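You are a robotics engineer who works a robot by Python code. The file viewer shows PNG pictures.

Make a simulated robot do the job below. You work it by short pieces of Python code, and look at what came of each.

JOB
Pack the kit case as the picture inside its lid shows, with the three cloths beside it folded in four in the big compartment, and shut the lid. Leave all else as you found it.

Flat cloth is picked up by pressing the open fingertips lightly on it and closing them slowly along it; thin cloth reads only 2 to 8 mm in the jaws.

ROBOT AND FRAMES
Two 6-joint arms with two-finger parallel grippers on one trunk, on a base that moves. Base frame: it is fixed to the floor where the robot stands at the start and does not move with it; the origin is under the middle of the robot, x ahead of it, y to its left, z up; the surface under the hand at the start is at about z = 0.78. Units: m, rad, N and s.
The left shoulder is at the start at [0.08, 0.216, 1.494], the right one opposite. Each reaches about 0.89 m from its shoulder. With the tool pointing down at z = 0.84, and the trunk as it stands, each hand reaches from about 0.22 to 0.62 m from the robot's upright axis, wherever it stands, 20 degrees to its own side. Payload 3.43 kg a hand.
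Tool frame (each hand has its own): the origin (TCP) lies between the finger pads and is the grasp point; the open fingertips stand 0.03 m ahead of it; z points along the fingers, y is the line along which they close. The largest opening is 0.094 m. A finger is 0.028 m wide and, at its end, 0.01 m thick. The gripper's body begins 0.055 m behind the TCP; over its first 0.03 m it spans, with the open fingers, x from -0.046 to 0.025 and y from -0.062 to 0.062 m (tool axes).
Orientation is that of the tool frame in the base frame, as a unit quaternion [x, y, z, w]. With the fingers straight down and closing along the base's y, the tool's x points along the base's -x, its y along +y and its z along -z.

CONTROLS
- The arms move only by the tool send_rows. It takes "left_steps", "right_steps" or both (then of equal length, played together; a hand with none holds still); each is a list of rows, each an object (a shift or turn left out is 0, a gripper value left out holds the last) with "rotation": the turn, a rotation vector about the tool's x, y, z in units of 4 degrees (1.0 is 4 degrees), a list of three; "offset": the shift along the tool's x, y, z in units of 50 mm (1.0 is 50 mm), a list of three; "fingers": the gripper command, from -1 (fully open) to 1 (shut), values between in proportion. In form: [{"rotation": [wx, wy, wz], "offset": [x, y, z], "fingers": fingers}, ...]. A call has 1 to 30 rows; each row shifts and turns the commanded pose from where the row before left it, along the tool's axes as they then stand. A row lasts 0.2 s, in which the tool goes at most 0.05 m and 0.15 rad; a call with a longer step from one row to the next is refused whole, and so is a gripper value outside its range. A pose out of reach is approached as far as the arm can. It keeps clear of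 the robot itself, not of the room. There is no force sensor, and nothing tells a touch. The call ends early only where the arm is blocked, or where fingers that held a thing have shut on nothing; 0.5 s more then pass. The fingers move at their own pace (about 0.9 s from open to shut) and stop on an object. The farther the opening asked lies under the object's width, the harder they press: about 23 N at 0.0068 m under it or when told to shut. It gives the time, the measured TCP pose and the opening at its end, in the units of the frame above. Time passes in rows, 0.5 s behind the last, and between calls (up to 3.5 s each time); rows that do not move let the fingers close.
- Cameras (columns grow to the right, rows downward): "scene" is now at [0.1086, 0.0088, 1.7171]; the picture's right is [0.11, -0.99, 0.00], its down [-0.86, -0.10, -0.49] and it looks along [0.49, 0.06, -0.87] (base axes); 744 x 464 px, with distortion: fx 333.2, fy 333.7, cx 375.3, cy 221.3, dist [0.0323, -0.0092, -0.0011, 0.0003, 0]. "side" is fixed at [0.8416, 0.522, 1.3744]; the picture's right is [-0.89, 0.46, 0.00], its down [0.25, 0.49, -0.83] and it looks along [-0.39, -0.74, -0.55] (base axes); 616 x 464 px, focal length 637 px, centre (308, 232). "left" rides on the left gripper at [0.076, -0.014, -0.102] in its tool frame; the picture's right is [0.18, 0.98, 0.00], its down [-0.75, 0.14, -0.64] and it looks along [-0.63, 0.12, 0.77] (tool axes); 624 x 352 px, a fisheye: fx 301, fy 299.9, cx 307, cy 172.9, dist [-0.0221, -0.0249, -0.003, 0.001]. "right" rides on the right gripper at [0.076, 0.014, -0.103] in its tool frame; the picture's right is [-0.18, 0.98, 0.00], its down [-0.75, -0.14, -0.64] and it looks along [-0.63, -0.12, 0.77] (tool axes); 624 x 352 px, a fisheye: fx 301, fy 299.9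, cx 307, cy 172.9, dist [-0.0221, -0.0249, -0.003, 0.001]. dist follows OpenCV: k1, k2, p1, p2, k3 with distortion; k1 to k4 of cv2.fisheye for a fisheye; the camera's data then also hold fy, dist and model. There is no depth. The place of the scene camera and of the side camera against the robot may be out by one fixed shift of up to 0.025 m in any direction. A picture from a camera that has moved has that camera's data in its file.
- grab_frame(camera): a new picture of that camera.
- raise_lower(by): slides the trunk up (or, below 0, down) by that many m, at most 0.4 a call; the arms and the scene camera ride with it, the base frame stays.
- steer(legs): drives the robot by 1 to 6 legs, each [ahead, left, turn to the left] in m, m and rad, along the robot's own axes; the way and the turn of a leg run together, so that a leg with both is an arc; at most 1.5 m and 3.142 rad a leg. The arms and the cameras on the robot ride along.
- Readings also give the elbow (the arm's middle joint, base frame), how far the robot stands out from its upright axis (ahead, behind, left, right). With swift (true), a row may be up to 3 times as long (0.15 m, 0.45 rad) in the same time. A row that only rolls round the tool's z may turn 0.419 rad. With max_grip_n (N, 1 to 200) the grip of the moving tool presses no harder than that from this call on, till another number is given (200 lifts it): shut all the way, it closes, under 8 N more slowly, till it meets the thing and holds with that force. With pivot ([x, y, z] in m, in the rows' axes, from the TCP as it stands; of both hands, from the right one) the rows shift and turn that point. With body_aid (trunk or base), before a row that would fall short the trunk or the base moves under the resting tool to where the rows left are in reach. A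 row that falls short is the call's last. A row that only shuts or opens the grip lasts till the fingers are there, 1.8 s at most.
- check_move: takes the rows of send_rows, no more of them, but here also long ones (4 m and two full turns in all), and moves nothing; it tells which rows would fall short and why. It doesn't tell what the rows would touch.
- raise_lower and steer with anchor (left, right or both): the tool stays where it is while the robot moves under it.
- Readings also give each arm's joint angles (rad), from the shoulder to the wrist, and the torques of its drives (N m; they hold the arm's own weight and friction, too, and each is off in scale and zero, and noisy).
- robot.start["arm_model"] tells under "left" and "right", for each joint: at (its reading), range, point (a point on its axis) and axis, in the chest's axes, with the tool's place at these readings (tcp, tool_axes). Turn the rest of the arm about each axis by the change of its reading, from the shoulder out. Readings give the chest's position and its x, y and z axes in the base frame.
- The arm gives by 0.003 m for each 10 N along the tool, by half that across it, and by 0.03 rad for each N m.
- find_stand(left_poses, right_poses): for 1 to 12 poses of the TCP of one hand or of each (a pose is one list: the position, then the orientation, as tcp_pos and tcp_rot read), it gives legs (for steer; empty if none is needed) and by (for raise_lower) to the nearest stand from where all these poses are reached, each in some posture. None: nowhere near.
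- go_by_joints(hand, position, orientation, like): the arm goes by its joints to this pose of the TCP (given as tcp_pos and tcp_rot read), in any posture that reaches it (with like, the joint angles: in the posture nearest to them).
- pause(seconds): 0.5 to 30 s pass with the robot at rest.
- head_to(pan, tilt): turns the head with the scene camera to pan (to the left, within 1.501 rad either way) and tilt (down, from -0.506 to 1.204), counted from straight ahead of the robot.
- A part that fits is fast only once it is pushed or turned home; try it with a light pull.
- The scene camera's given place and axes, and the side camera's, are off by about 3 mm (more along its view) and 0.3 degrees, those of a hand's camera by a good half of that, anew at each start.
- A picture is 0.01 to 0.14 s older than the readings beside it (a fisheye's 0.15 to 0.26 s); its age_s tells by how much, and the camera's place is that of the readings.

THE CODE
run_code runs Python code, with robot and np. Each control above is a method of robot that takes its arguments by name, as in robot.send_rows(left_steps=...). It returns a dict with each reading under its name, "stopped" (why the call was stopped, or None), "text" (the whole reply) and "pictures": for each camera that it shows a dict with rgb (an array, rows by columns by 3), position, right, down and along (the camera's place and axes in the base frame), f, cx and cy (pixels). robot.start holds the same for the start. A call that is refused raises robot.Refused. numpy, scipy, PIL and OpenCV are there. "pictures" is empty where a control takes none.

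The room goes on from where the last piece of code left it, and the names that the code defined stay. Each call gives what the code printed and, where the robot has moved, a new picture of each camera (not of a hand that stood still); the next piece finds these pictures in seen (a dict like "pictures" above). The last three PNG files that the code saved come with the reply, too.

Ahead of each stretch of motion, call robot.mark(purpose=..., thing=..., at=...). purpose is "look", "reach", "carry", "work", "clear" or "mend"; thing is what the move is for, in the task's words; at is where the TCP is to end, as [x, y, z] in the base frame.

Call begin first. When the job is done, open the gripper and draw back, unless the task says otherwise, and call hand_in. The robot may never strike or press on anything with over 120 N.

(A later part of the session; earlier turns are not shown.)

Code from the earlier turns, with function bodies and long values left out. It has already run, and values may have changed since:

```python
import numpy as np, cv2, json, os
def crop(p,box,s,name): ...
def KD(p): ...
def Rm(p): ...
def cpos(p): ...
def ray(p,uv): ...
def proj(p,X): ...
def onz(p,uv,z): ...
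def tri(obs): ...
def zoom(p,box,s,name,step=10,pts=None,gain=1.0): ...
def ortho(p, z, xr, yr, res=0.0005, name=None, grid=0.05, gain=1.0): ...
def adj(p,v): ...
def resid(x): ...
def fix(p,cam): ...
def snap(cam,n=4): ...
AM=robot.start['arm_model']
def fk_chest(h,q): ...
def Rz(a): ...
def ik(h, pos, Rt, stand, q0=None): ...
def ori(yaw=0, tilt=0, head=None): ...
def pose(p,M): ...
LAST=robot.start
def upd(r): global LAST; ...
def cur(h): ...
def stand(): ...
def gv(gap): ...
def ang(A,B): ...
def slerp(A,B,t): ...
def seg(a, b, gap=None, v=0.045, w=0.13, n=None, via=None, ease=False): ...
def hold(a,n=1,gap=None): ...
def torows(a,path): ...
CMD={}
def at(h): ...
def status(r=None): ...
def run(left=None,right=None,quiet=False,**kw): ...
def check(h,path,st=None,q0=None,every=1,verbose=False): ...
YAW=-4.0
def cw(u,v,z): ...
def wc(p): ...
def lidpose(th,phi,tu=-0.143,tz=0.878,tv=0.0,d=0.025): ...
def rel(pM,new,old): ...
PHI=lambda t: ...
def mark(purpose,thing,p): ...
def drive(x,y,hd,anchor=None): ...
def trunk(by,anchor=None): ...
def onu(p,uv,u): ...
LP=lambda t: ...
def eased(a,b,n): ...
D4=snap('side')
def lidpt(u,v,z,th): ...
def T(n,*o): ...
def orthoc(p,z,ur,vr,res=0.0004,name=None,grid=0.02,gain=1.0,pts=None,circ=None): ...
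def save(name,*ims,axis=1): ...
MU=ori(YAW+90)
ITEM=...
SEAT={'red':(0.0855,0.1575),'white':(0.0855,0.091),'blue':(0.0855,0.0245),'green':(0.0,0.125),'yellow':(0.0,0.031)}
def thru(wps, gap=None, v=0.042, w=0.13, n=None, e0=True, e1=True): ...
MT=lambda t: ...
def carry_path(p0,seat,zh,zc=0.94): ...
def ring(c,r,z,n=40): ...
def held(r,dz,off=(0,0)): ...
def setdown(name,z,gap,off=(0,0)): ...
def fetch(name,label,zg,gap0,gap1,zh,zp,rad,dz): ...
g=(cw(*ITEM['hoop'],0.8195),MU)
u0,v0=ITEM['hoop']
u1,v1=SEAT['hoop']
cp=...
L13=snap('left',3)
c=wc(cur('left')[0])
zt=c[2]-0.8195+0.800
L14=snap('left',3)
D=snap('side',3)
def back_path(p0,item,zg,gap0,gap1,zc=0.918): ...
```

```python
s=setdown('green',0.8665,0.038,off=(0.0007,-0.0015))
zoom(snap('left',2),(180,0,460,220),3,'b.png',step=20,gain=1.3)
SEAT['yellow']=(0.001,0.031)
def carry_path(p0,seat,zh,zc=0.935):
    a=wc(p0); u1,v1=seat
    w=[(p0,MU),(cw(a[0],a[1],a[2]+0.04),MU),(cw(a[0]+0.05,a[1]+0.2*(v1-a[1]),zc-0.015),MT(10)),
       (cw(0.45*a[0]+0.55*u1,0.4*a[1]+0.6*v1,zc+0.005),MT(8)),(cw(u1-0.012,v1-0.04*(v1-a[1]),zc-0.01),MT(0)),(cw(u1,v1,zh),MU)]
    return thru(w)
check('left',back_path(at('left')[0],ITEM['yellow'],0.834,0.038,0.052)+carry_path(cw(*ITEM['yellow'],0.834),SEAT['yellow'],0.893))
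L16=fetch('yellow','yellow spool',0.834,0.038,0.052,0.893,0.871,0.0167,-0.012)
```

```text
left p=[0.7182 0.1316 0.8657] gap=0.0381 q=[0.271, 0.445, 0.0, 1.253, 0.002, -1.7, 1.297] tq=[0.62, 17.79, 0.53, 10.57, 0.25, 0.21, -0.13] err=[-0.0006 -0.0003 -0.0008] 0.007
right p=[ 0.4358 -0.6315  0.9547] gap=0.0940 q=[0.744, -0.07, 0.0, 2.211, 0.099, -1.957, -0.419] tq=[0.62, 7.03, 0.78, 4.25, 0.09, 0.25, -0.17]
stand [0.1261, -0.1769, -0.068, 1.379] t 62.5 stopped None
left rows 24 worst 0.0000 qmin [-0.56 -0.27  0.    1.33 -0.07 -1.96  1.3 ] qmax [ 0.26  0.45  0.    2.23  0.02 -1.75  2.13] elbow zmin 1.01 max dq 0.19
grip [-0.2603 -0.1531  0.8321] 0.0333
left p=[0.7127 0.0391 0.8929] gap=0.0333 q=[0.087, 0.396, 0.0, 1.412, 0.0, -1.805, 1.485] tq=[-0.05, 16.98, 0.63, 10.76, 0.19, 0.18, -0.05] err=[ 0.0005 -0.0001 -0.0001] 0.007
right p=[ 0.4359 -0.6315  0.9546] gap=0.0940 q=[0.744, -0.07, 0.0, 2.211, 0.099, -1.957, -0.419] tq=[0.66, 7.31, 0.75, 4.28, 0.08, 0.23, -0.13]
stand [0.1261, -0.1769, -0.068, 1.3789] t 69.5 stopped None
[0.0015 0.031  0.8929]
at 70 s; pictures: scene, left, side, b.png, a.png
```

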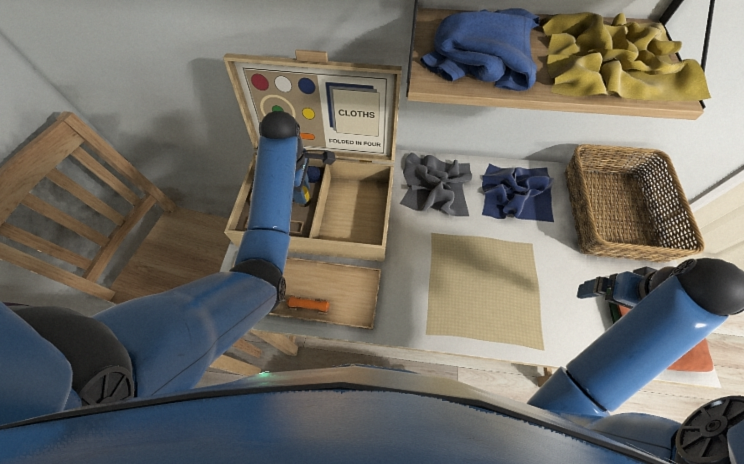

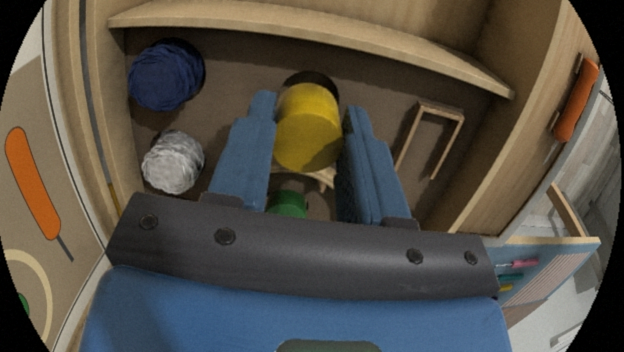

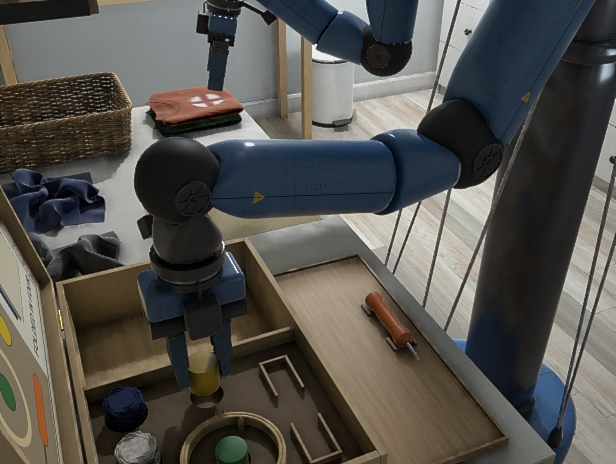

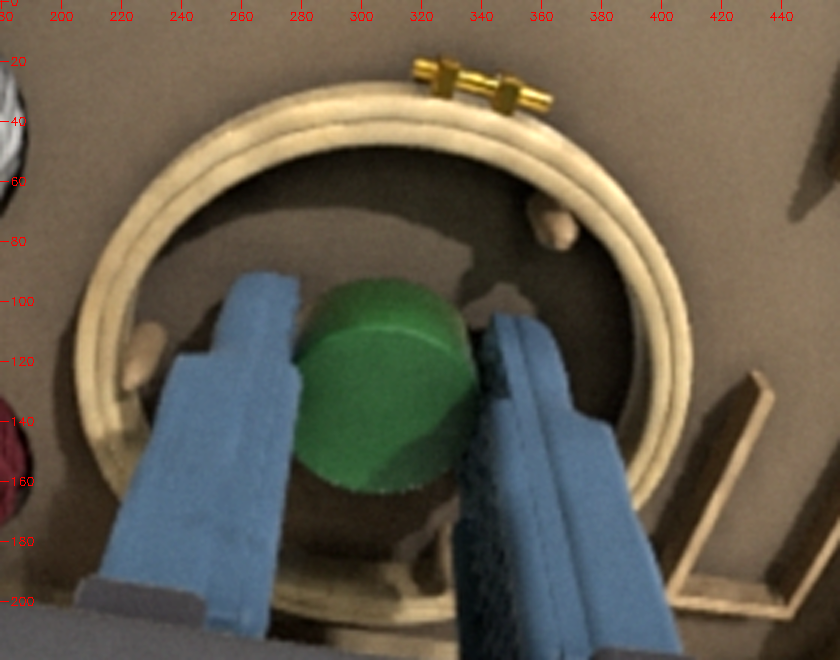

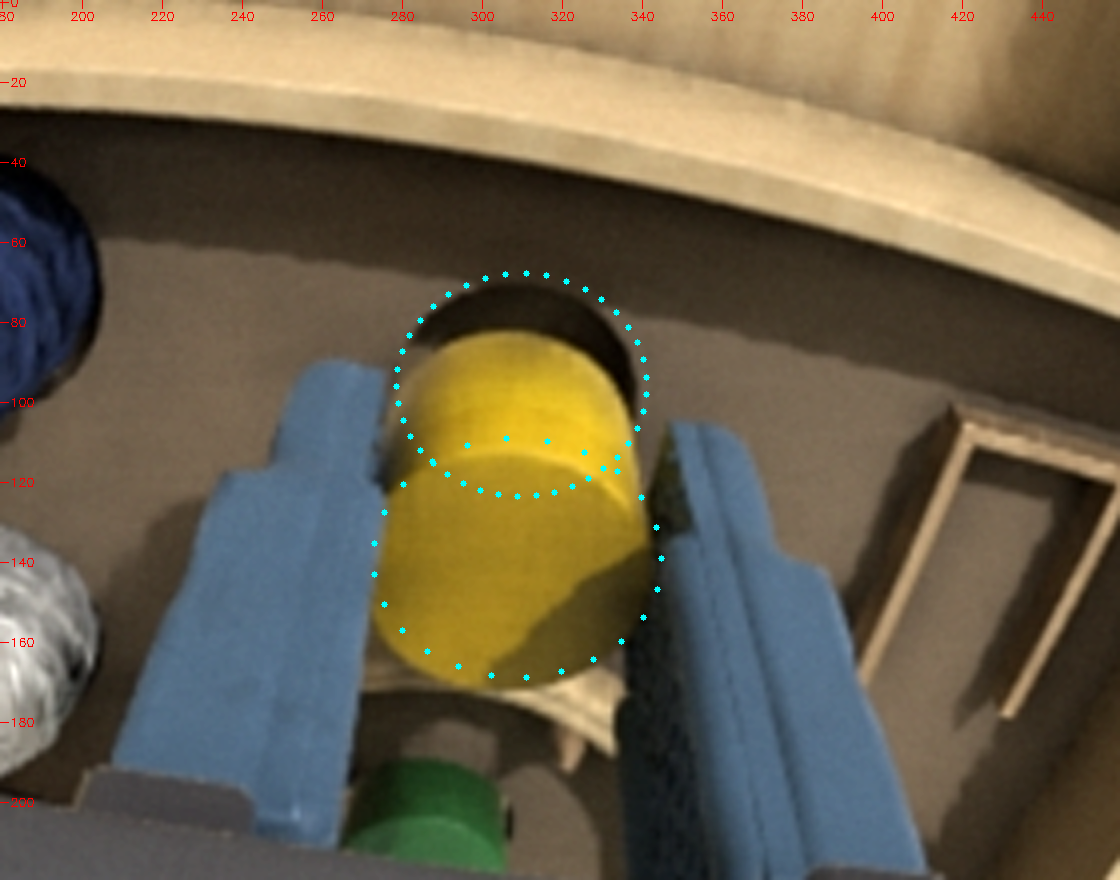

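```python
s=setdown('yellow',0.868,0.041,off=(-0.0002,-0.0005))
zoom(snap('left',2),(180,0,460,220),3,'b.png',step=20,gain=1.3)
ITEM['needle']=(-0.262,-0.016)
CMD.clear()
a=wc(at('left')[0]); u1,v1=ITEM['needle']
bp=thru([at('left'),(cw(a[0],a[1],0.9),MU),(cw(-0.10,0.015,0.922),MT(6)),(cw(u1+0.05,v1+0.005,0.905),MT(7)),(cw(u1,v1,0.865),MU)],gap=0.041)
check('left',bp)
mark('reach','punch needle',cw(u1,v1,0.822))
run(left=bp)
L17=snap('left',3); D=snap('side',3)
save('a.png',orthoc(L17,0.798,(-0.30,-0.22),(-0.11,0.07),0.00015,grid=0.01,gain=1.2),orthoc(D4,0.798,(-0.30,-0.22),(-0.11,0.07),0.00015,grid=0.01,gain=1.5),axis=0)
```

```text
left p=[0.7111 0.0388 0.8681] gap=0.0414 q=[0.087, 0.386, 0.0, 1.351, 0.0, -1.733, 1.485] tq=[0.1, 17.47, 0.65, 10.23, 0.2, 0.23, -0.12] err=[-0.0008  0.0001  0.0001] 0.004
right p=[ 0.4358 -0.6315  0.9547] gap=0.0940 q=[0.744, -0.07, 0.0, 2.211, 0.099, -1.957, -0.419] tq=[0.58, 7.14, 0.76, 4.21, 0.07, 0.21, -0.16]
stand [0.1261, -0.1769, -0.068, 1.3789] t 71.2 stopped None
left rows 9 worst 0.0000 qmin [-0.03 -0.35  0.    1.42 -0.   -1.92  1.49] qmax [ 0.08  0.39  0.    2.23  0.01 -1.81  1.6 ] elbow zmin 1.02 max dq 0.20
left p=[0.4469 0.0102 0.8665] gap=0.0414 q=[-0.017, -0.346, 0.0, 2.178, 0.0, -1.834, 1.583] tq=[0.65, 4.73, 0.62, 10.23, 0.15, 0.13, -0.09] err=[ 0.0004 -0.0004  0.0015] 0.005
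right p=[ 0.4357 -0.6315  0.9547] gap=0.0940 q=[0.744, -0.07, 0.0, 2.211, 0.099, -1.957, -0.419] tq=[0.48, 7.26, 0.75, 4.34, 0.07, 0.23, -0.18]
stand [0.1261, -0.1769, -0.068, 1.3789] t 74.1 stopped None
at 74 s; pictures: scene, left, side, b.png, a.png
```

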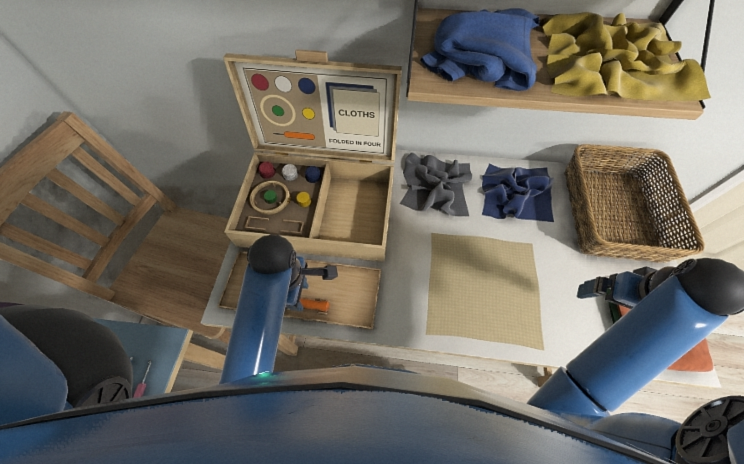

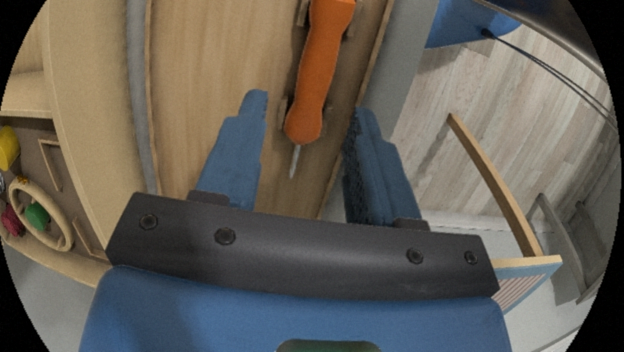

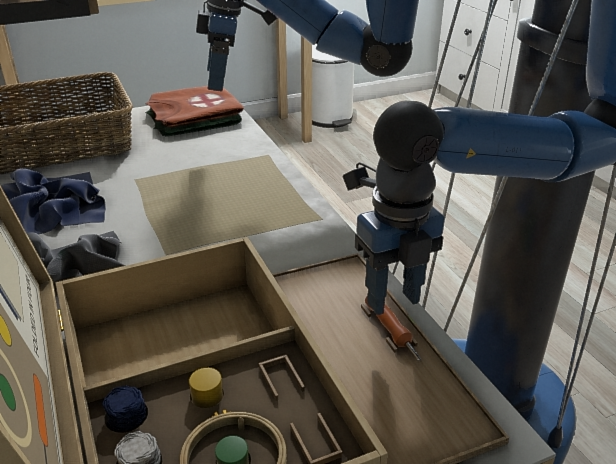

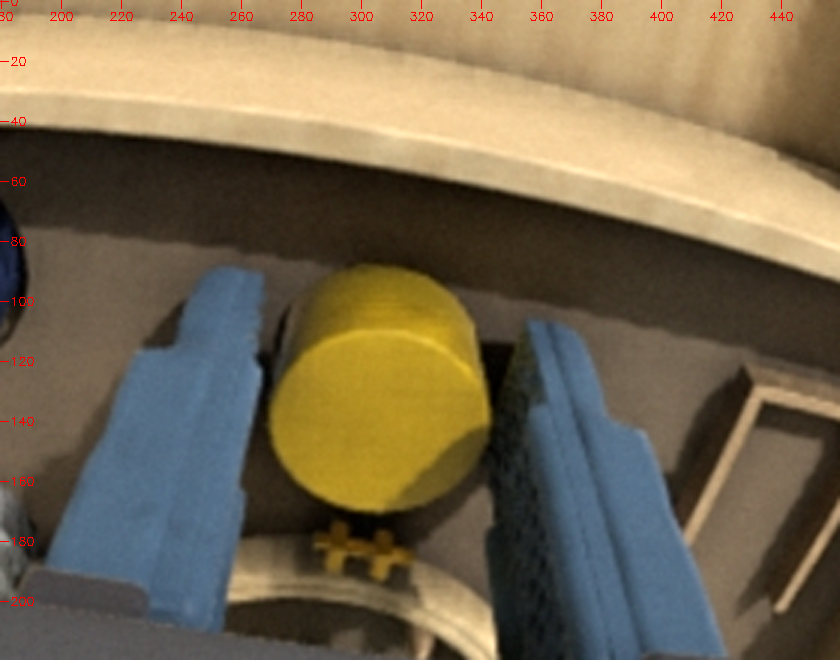

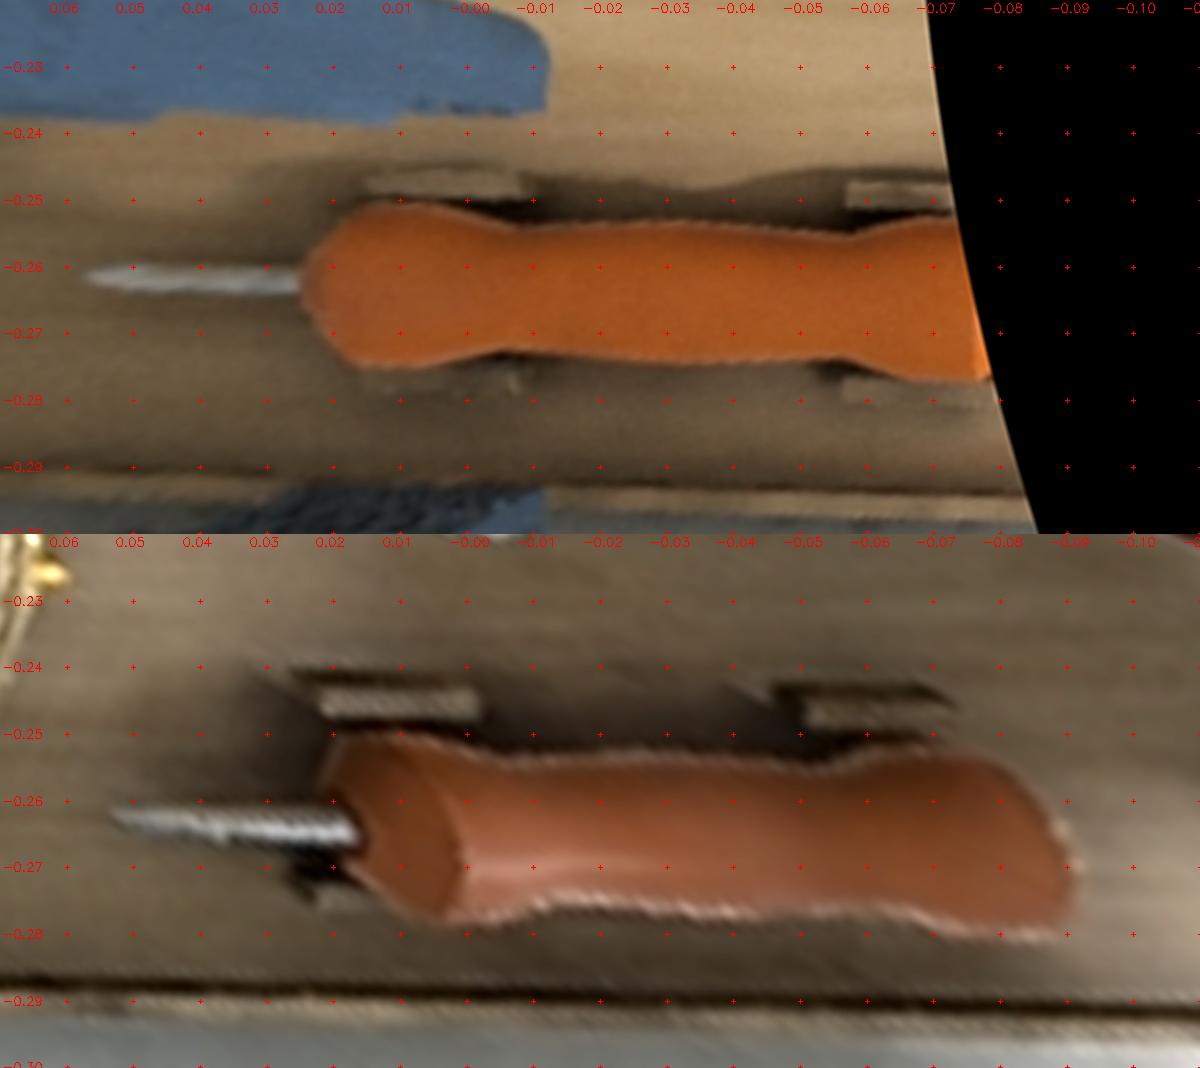

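```python
CMD.clear(); ITEM['needle']=(-0.2635,-0.022); SEAT['needle']=(-0.0825,0.0905-0.009)
g=(cw(*ITEM['needle'],0.8225),MU)
run(left=thru([at('left'),(cw(*ITEM['needle'],0.845),MU),g],gap=0.036,v=0.025)+hold(g,1,0.0))
assert 0.016<LAST['left_finger_gap']<0.026
u0,v0=ITEM['needle']; u1,v1=SEAT['needle']
cp=thru([g,(cw(u0,v0,0.865),MU),(cw(u0+0.04,v0+0.025,0.912),MT(7)),(cw(u1-0.06,v1-0.025,0.925),MT(5)),(cw(u1-0.008,v1-0.002,0.912),MU),(cw(u1,v1,0.89),MU)])
check('left',cp)
mark('carry','punch needle',cw(u1,v1,0.872))
run(left=cp)
L18=snap('left',3); D=snap('side',3); S=snap('scene'); c=wc(cur('left')[0]); print(c)
zt=c[2]-0.8225+0.7995
save('a.png',np.hstack([orthoc(L18,zt,(-0.12,-0.05),(0.0,0.18),0.00023,grid=0.01,gain=1.2),orthoc(L18,0.841,(-0.12,-0.05),(0.0,0.18),0.00023,grid=0.01,gain=1.2)]),
 np.hstack([orthoc(D,zt,(-0.12,-0.05),(0.0,0.18),0.00023,grid=0.01,gain=1.8),orthoc(D,0.841,(-0.12,-0.05),(0.0,0.18),0.00023,grid=0.01,gain=1.8)]),
 np.hstack([orthoc(S,zt,(-0.12,-0.05),(0.0,0.18),0.00023,grid=0.01,gain=1.3),orthoc(S,0.841,(-0.12,-0.05),(0.0,0.18),0.00023,grid=0.01,gain=1.3)]),axis=0)
```

```text
left p=[0.4448 0.0053 0.8218] gap=0.0233 q=[-0.04, -0.36, 0.0, 2.047, 0.0, -1.691, 1.616] tq=[0.15, 3.71, 1.14, 9.78, 0.2, 0.26, -0.04] err=[ 0.0002  0.0006 -0.0007] 0.008
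right p=[ 0.4357 -0.6315  0.9547] gap=0.0940 q=[0.744, -0.07, 0.0, 2.211, 0.099, -1.957, -0.419] tq=[0.59, 7.28, 0.76, 4.28, 0.07, 0.22, -0.16]
stand [0.1261, -0.1769, -0.068, 1.379] t 76.2 stopped None
left rows 9 worst 0.0000 qmin [-0.06 -0.36  0.    1.7  -0.   -1.98  1.35] qmax [ 0.22  0.19  0.    2.27  0.02 -1.76  1.63] elbow zmin 1.01 max dq 0.16
left p=[0.6322 0.0961 0.8895] gap=0.0233 q=[0.227, 0.187, 0.0, 1.703, -0.003, -1.887, 1.346] tq=[0.41, 13.8, 0.4, 9.99, 0.21, 0.37, -0.08] err=[-0.0002  0.0007 -0.0005] 0.007
right p=[ 0.4355 -0.6315  0.9548] gap=0.0940 q=[0.744, -0.07, 0.0, 2.211, 0.099, -1.957, -0.419] tq=[0.56, 7.16, 0.72, 4.25, 0.1, 0.26, -0.16]
stand [0.1261, -0.1769, -0.068, 1.379] t 78.5 stopped None
[-0.0827  0.0822  0.8895]
at 78 s; pictures: scene, left, side, a.png
```

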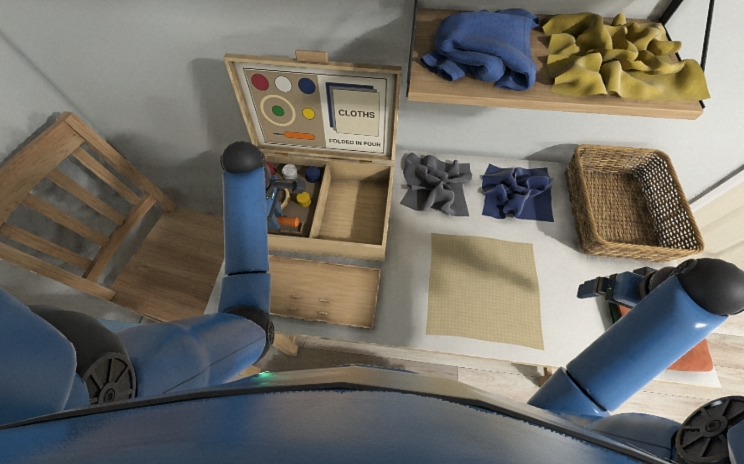

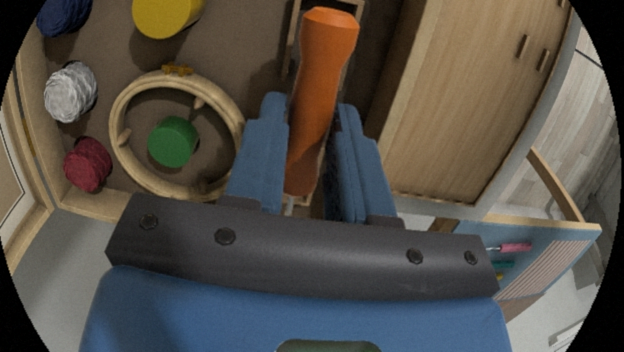

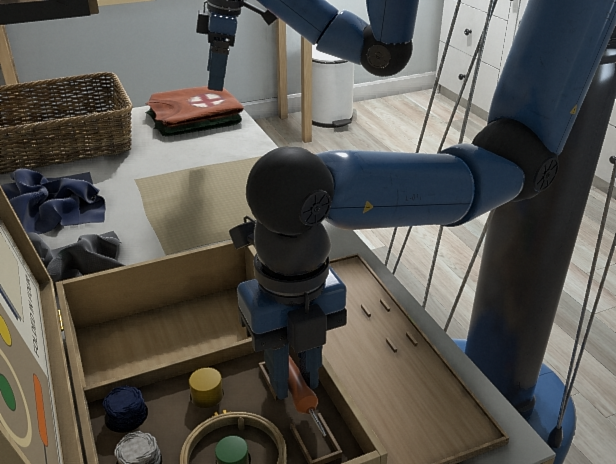

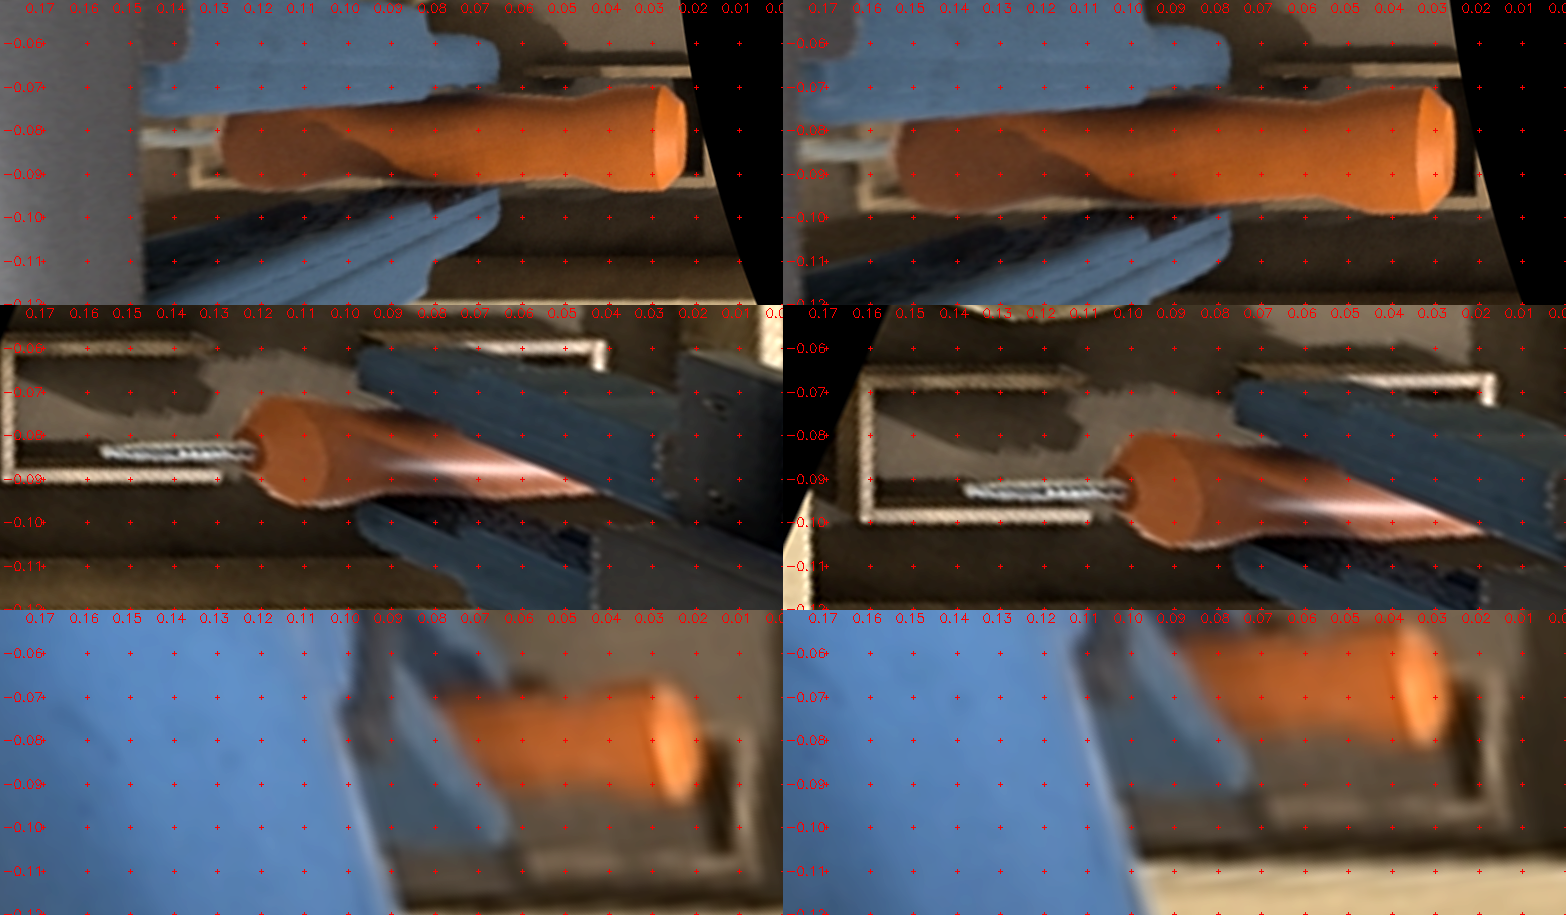

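```python
s=setdown('needle',0.8725,0.031,off=(0.0002,0.0007))
L19=snap('left',3); D=snap('side',3); S=snap('scene',6); RR=snap('right',4)
zoom(L19,(180,0,460,220),3,'a.png',step=20,gain=1.3)
orthoc(S,0.781,(-0.35,0.28),(-0.75,-0.15),0.0005,'b.png',grid=0.05,gain=1.2)
zoom(S,(395,145,565,230),9,'c.png',gain=1.5);
```

```text
left p=[0.6327 0.0965 0.8726] gap=0.0311 q=[0.23, 0.185, 0.0, 1.653, 0.005, -1.845, 1.335] tq=[0.98, 13.76, 1.04, 10.06, 0.22, 0.23, -0.1] err=[0.0001 0.0005 0.0001] 0.009
right p=[ 0.4359 -0.6315  0.9547] gap=0.0940 q=[0.744, -0.07, 0.0, 2.211, 0.099, -1.957, -0.419] tq=[0.66, 7.06, 0.79, 4.16, 0.08, 0.22, -0.15]
stand [0.1261, -0.1769, -0.068, 1.3789] t 79.9 stopped None
at 80 s; pictures: scene, left, side, a.png, b.png, c.png
```

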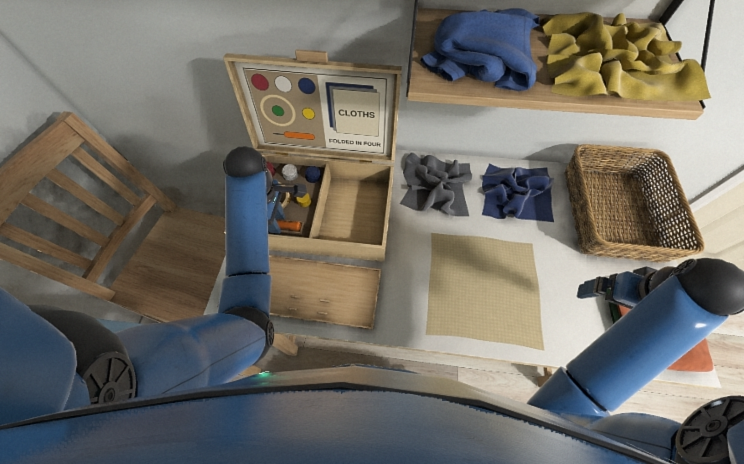

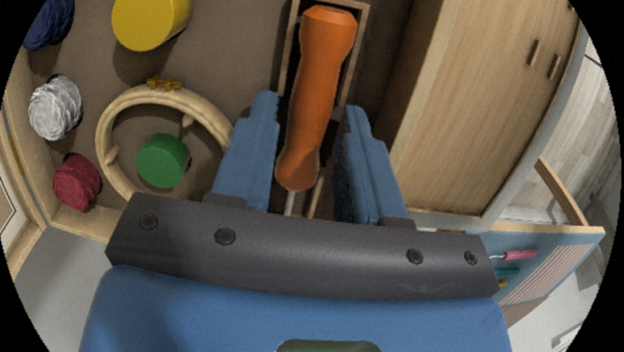

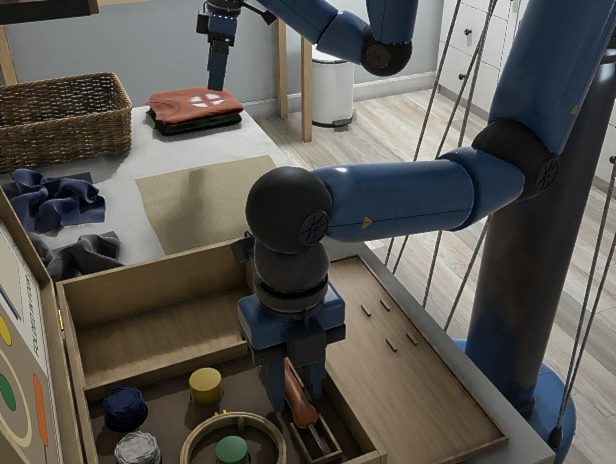

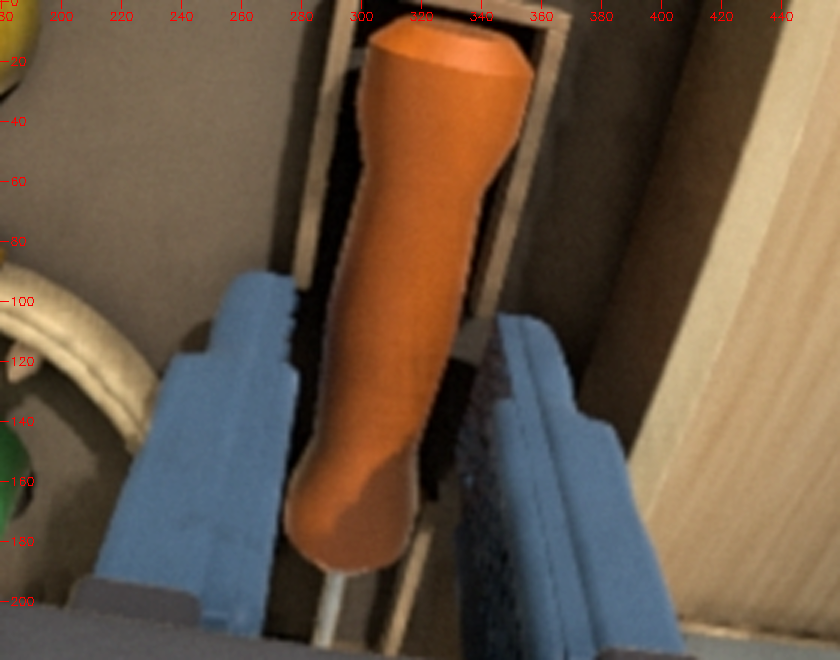

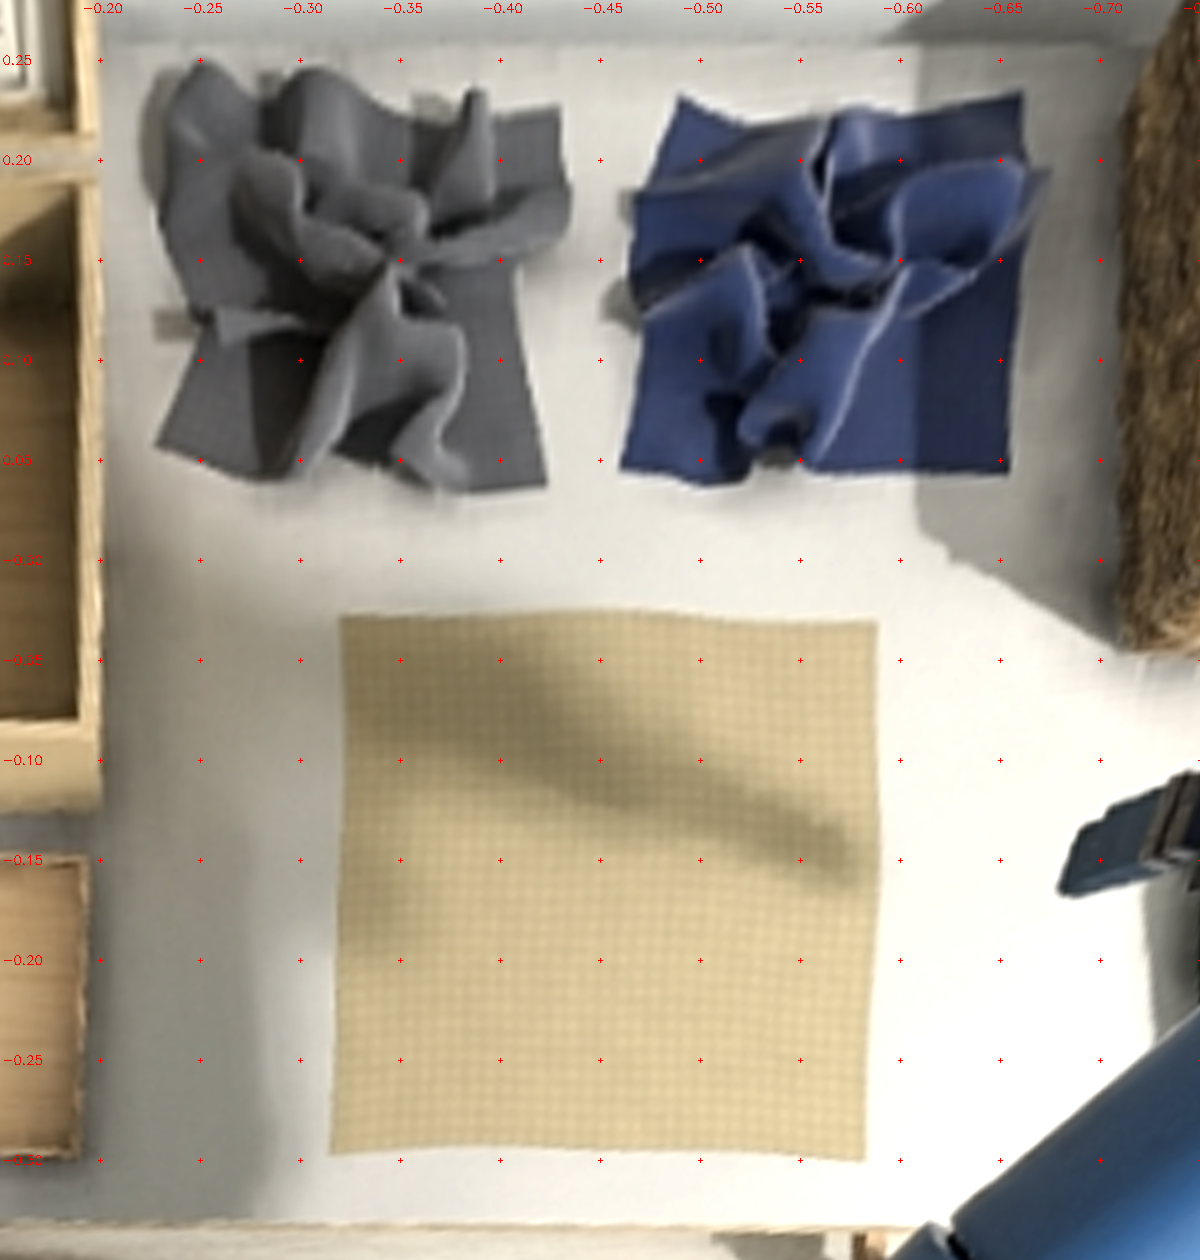

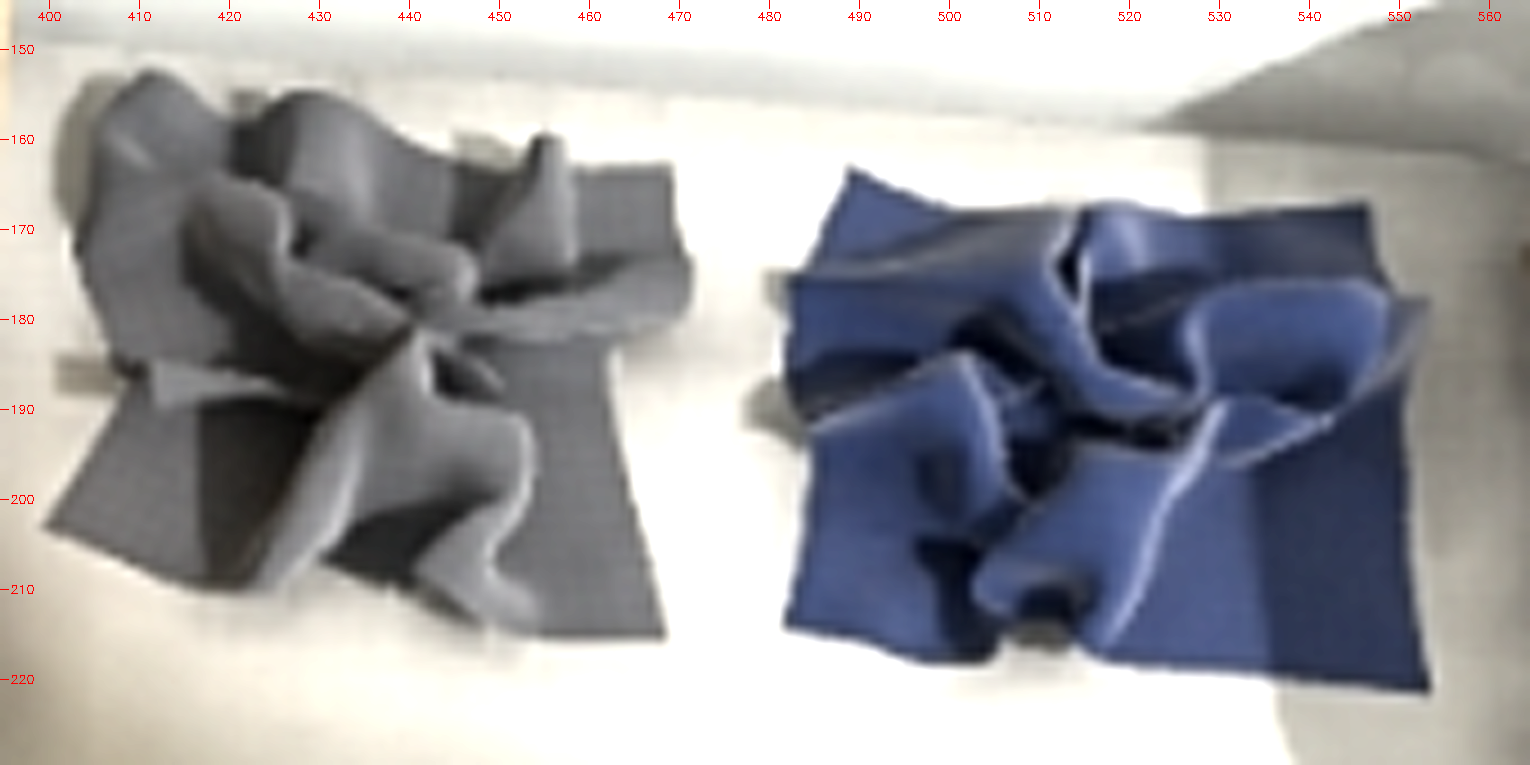

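```python
SC0=S
zoom(S,(550,130,720,280),6,'a.png'); zoom(D,(0,55,260,190),5,'b.png',gain=1.4)
TZ=0.780
def hp(u,v,h,tilt=0,yaw=-90):
    # pose with the middle of the fingertips at (u,v), h above the table
    M=ori(YAW+yaw,tilt,YAW); return (cw(u,v,TZ+h)-0.03*M[:,2],M)
def feas(h,poses,st,q0):
    q=np.array(q0); out=[]
    for p,M in poses:
        q,e,el,wr=ik(h,p,M,st,q); out.append((round(e,3),round(q[0],2),round(q[3],2),round(q[5],2)))
    return out
qL=[0,0,0,1.8,0,-1.8,-1.5]; qR=[0,0,0,1.8,0,-1.8,1.5]
for bu,cz in((-0.66,1.379),(-0.70,1.379),(-0.66,1.45)):
    b=cw(bu,-0.455,0); st=[b[0],b[1],np.radians(-4),cz]
    print(st)
    print(feas('left',[hp(-0.27,-0.333,0),hp(-0.27,-0.333,0.06,8),hp(-0.29,-0.333,0.12,20),hp(-0.31,-0.333,0.24,38),hp(-0.15,-0.333,0.07,10)],st,qL))
for bu,cz in((-0.55,1.379),(-0.52,1.379),(-0.55,1.34)):
    b=cw(bu,-0.47,0); st=[b[0],b[1],np.radians(-4),cz]
    print(st)
    print(feas('left',[hp(0.075,-0.48,0),hp(-0.05,-0.42,0.12,20),hp(-0.13,-0.42,0.24,38),hp(0.03,-0.42,0.07,10),hp(-0.06,-0.53,0,0,0),hp(-0.06,-0.45,0.17,15,0),hp(0.08,-0.10,0.15,10),hp(-0.04,-0.10,0.02,10)],st,qL))
    print(feas('right',[hp(0.075,-0.635,0),hp(0.07,-0.405,0),hp(-0.13,-0.65,0.24,38)],st,qR))
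```

```text
[np.float64(0.01886853127493887), np.float64(-0.3995523701970974), np.float64(-0.06981317007977318), 1.379]
[(np.float64(0.0), np.float64(-0.29), np.float64(1.78), np.float64(-1.69)), (np.float64(0.0), np.float64(-0.33), np.float64(2.03), np.float64(-1.73)), (np.float64(0.0), np.float64(-0.42), np.float64(2.31), np.float64(-1.68)), (np.float64(0.03), np.float64(-0.71), np.float64(2.57), np.float64(-1.69)), (np.float64(0.0), np.float64(-0.24), np.float64(1.73), np.float64(-1.69))]
[np.float64(-0.021034030735454012), np.float64(-0.3967621112473324), np.float64(-0.06981317007977318), 1.379]
[(np.float64(0.0), np.float64(-0.26), np.float64(1.66), np.float64(-1.68)), (np.float64(0.0), np.float64(-0.29), np.float64(1.92), np.float64(-1.73)), (np.float64(0.0), np.float64(-0.36), np.float64(2.22), np.float64(-1.69)), (np.float64(0.009), np.float64(-0.53), np.float64(2.57), np.float64(-1.69)), (np.float64(0.0), np.float64(-0.21), np.float64(1.59), np.float64(-1.66))]
[np.float64(0.01886853127493887), np.float64(-0.3995523701970974), np.float64(-0.06981317007977318), 1.45]
[(np.float64(0.0), np.float64(-0.29), np.float64(1.53), np.float64(-1.46)), (np.float64(0.0), np.float64(-0.33), np.float64(1.82), np.float64(-1.51)), (np.float64(0.0), np.float64(-0.42), np.float64(2.11), np.float64(-1.44)), (np.float64(0.0), np.float64(-0.64), np.float64(2.49), np.float64(-1.41)), (np.float64(0.0), np.float64(-0.24), np.float64(1.52), np.float64(-1.47))]
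[np.float64(0.12755422969735764), np.float64(-0.4221890430628485), np.float64(-0.06981317007977318), 1.379]
[(np.float64(0.007), np.float64(-0.39), np.float64(0.22), np.float64(-1.11)), (np.float64(0.169), np.float64(-0.49), np.float64(0.03), np.float64(-1.41)), (np.float64(0.275), np.float64(-0.85), np.float64(0.03), np.float64(-1.77)), (np.float64(0.082), np.float64(-0.35), np.float64(0.03), np.float64(-1.21)), (np.float64(0.05), np.float64(-0.59), np.float64(0.03), np.float64(-1.15)), (np.float64(0.169), np.float64(-0.52), np.float64(0.03), np.float64(-1.58)), (np.float64(0.077), np.float64(0.3), np.float64(0.03), np.float64(-1.34)), (np.float64(0.106), np.float64(0.39), np.float64(0.03), np.float64(-1.17))]
[(np.float64(0.0), np.float64(-0.09), np.float64(0.77), np.float64(-1.4)), (np.float64(0.019), np.float64(-0.48), np.float64(0.22), np.float64(-1.08)), (np.float64(0.325), np.float64(-0.36), np.float64(0.03), np.float64(-1.75))]
[np.float64(0.15748115120515238), np.float64(-0.42428173727517227), np.float64(-0.06981317007977318), 1.379]
[(np.float64(0.0), np.float64(-0.41), np.float64(0.62), np.float64(-1.33)), (np.float64(0.0), np.float64(-0.49), np.float64(1.98), np.float64(-1.7)), (np.float64(0.0), np.float64(-0.79), np.float64(2.49), np.float64(-1.79)), (np.float64(0.0), np.float64(-0.37), np.float64(1.5), np.float64(-1.64)), (np.float64(0.0), np.float64(-0.63), np.float64(1.26), np.float64(-1.58)), (np.float64(0.0), np.float64(-0.55), np.float64(2.02), np.float64(-1.95)), (np.float64(0.0), np.float64(0.31), np.float64(1.5), np.float64(-1.8)), (np.float64(0.0), np.float64(0.41), np.float64(1.62), np.float64(-1.56))]
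[(np.float64(0.0), np.float64(-0.1), np.float64(1.0), np.float64(-1.49)), (np.float64(0.002), np.float64(-0.5), np.float64(0.22), np.float64(-1.12)), (np.float64(0.342), np.float64(-0.53), np.float64(0.03), np.float64(-1.79))]
[np.float64(0.12755422969735764), np.float64(-0.4221890430628485), np.float64(-0.06981317007977318), 1.34]
[(np.float64(0.0), np.float64(-0.39), np.float64(0.57), np.float64(-1.37)), (np.float64(0.0), np.float64(-0.45), np.float64(1.98), np.float64(-1.8)), (np.float64(0.0), np.float64(-0.7), np.float64(2.49), np.float64(-1.91)), (np.float64(0.0), np.float64(-0.35), np.float64(1.48), np.float64(-1.71)), (np.float64(0.0), np.float64(-0.59), np.float64(1.27), np.float64(-1.67)), (np.float64(0.005), np.float64(-0.51), np.float64(2.0), np.float64(-2.01)), (np.float64(0.0), np.float64(0.29), np.float64(1.44), np.float64(-1.85)), (np.float64(0.0), np.float64(0.38), np.float64(1.63), np.float64(-1.65))]
[(np.float64(0.0), np.float64(-0.09), np.float64(0.97), np.float64(-1.55)), (np.float64(0.005), np.float64(-0.48), np.float64(0.22), np.float64(-1.18)), (np.float64(0.334), np.float64(-0.29), np.float64(0.03), np.float64(-1.84))]
at 80 s; pictures: a.png, b.png
```

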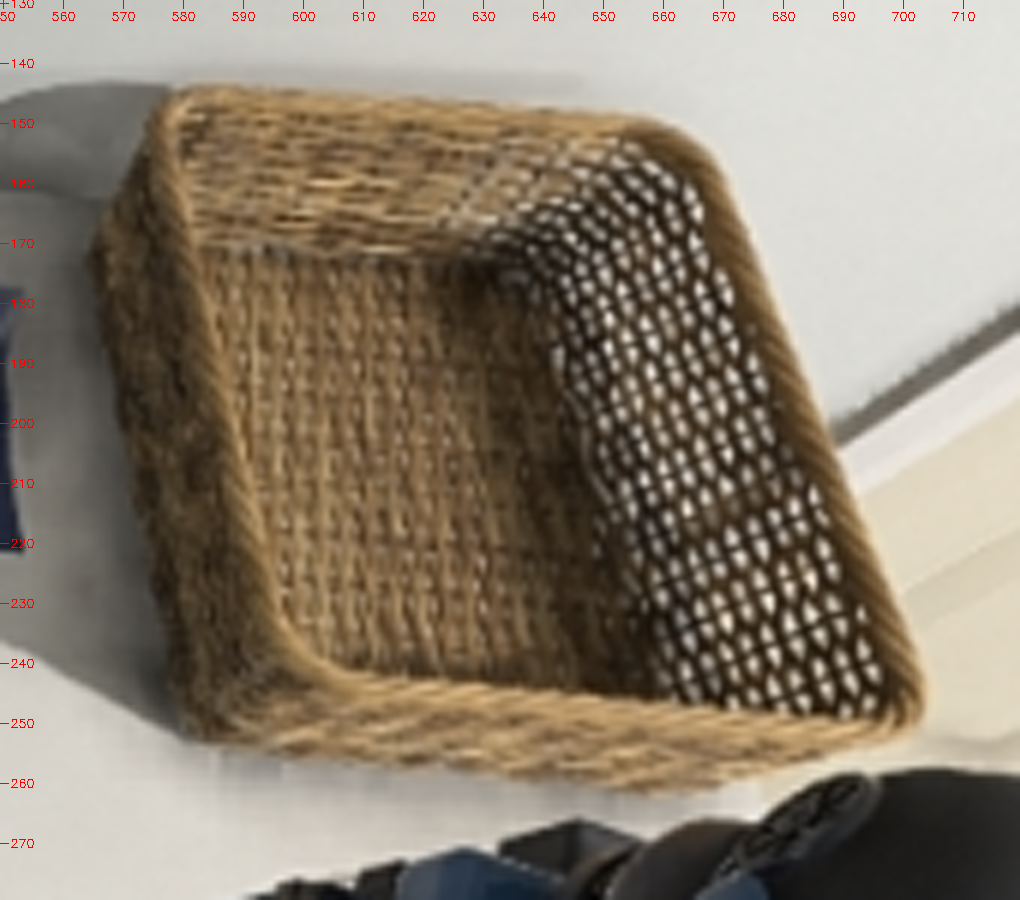

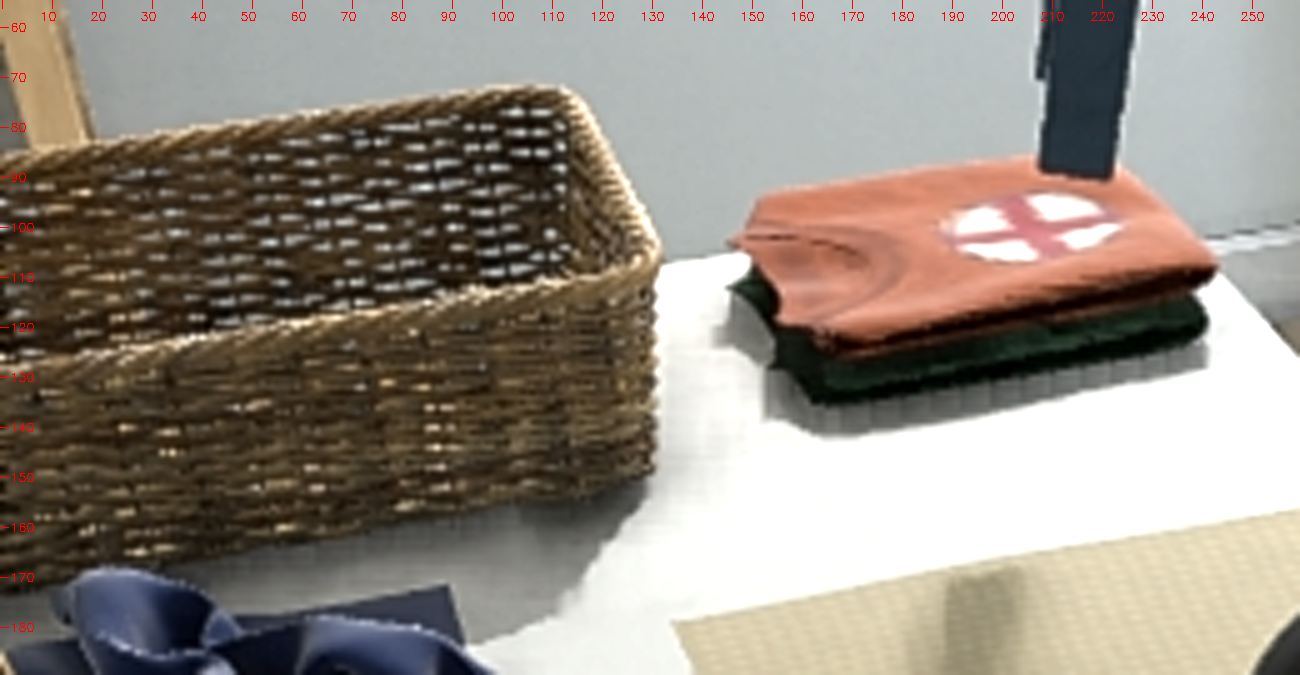

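```python
_ik=ik
def ik(h,pos,Rt,st,q0=None):
    r=_ik(h,pos,Rt,st,q0)
    if r[1]>1e-3:
        q=np.array(q0 if q0 is not None else AM[h]['at'],float); q[1]=0.0; q[3]=1.9; q[5]=-1.6; q[4]=0
        r2=_ik(h,pos,Rt,st,q)
        if r2[1]<r[1]: r=r2
    return r
def feas(h,poses,st,q0):
    q=np.array(q0); out=[]
    for p,M in poses:
        q,e,el,wr=ik(h,p,M,st,q); out.append('%.3f(%.2f %.2f %.2f)'%(e,q[0],q[3],q[5]))
    return ' '.join(out)
T('basket rim nl',(S,(599,239)),(D,(128,108)))
for z in (0.87,0.885): print([wc(x) for x in onz(S,[(576,152),(583,190),(594,232)],z)])
for bu,cz in((-0.68,1.379),(-0.71,1.379)):
    b=cw(bu,-0.455,0); st=[b[0],b[1],np.radians(-4),cz]
    print(np.array(st))
    print(feas('left',[hp(-0.27,-0.333,0),hp(-0.28,-0.333,0.06,5),hp(-0.29,-0.333,0.12,12),hp(-0.305,-0.333,0.235,25),hp(-0.305,-0.333,0.235,30),hp(-0.305,-0.333,0.235,35),hp(-0.15,-0.333,0.07,5)],st,qL))
for bu,cz in((-0.53,1.379),(-0.51,1.379)):
    b=cw(bu,-0.46,0); st=[b[0],b[1],np.radians(-4),cz]
    print(np.array(st))
    print(feas('left',[hp(0.075,-0.48,0),hp(-0.05,-0.42,0.12,20),hp(-0.12,-0.42,0.235,33),hp(0.03,-0.42,0.07,10),hp(-0.06,-0.53,0,0,0),hp(-0.06,-0.45,0.17,20,0),hp(0.08,-0.10,0.15,10),hp(-0.04,-0.10,0.02,10),hp(-0.24,-0.45,0,0,0)],st,qL))
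    print(feas('right',[hp(0.075,-0.635,0),hp(0.07,-0.405,0),hp(-0.12,-0.65,0.235,33)],st,qR))
```

```text
basket rim nl [ 0.6049 -0.6839  0.8801] [-0.0556 -0.6978  0.8801] [[-0.1, 0.2], [-0.3, -0.2]]
[array([ 0.2197, -0.699 ,  0.87  ]), array([ 0.0915, -0.6945,  0.87  ]), array([-0.0311, -0.6974,  0.87  ])]
[array([ 0.2056, -0.6889,  0.885 ]), array([ 0.08  , -0.6845,  0.885 ]), array([-0.0401, -0.6874,  0.885 ])]
[-0.0011 -0.3982 -0.0698  1.379 ]
0.000(-0.28 1.72 -1.68) 0.000(-0.30 1.98 -1.79) 0.000(-0.34 2.21 -1.85) 0.003(-0.45 2.57 -2.01) 0.009(-0.49 2.57 -1.89) 0.013(-0.55 2.57 -1.75) 0.000(-0.21 1.59 -1.75)
[-0.031  -0.3961 -0.0698  1.379 ]
0.000(-0.25 1.63 -1.68) 0.000(-0.28 1.89 -1.79) 0.000(-0.31 2.13 -1.85) 0.000(-0.39 2.50 -2.00) 0.000(-0.42 2.53 -1.88) 0.000(-0.46 2.55 -1.75) 0.000(-0.20 1.47 -1.71)
[ 0.1482 -0.4136 -0.0698  1.379 ]
0.000(-0.42 0.40 -1.22) 0.000(-0.50 1.94 -1.70) 0.000(-0.71 2.41 -1.87) 0.000(-0.38 1.45 -1.62) 0.000(-0.63 1.19 -1.56) 0.000(-0.59 2.02 -1.86) 0.000(0.29 1.47 -1.79) 0.000(0.37 1.60 -1.55) 0.000(-0.77 1.86 -1.68)
0.000(-0.08 0.94 -1.47) 0.005(-0.48 0.22 -1.11) 0.004(-0.13 2.57 -1.77)
[ 0.1682 -0.415  -0.0698  1.379 ]
0.000(-0.44 0.68 -1.35) 0.000(-0.53 1.99 -1.71) 0.000(-0.77 2.45 -1.89) 0.000(-0.40 1.53 -1.65) 0.000(-0.66 1.27 -1.59) 0.000(-0.62 2.07 -1.88) 0.000(0.30 1.56 -1.82) 0.000(0.39 1.66 -1.56) 0.000(-0.82 1.89 -1.68)
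0.000(-0.08 1.06 -1.52) 0.000(-0.50 0.53 -1.29) 0.018(-0.15 2.57 -1.75)
at 80 s; pictures: none, as the robot has not moved
```

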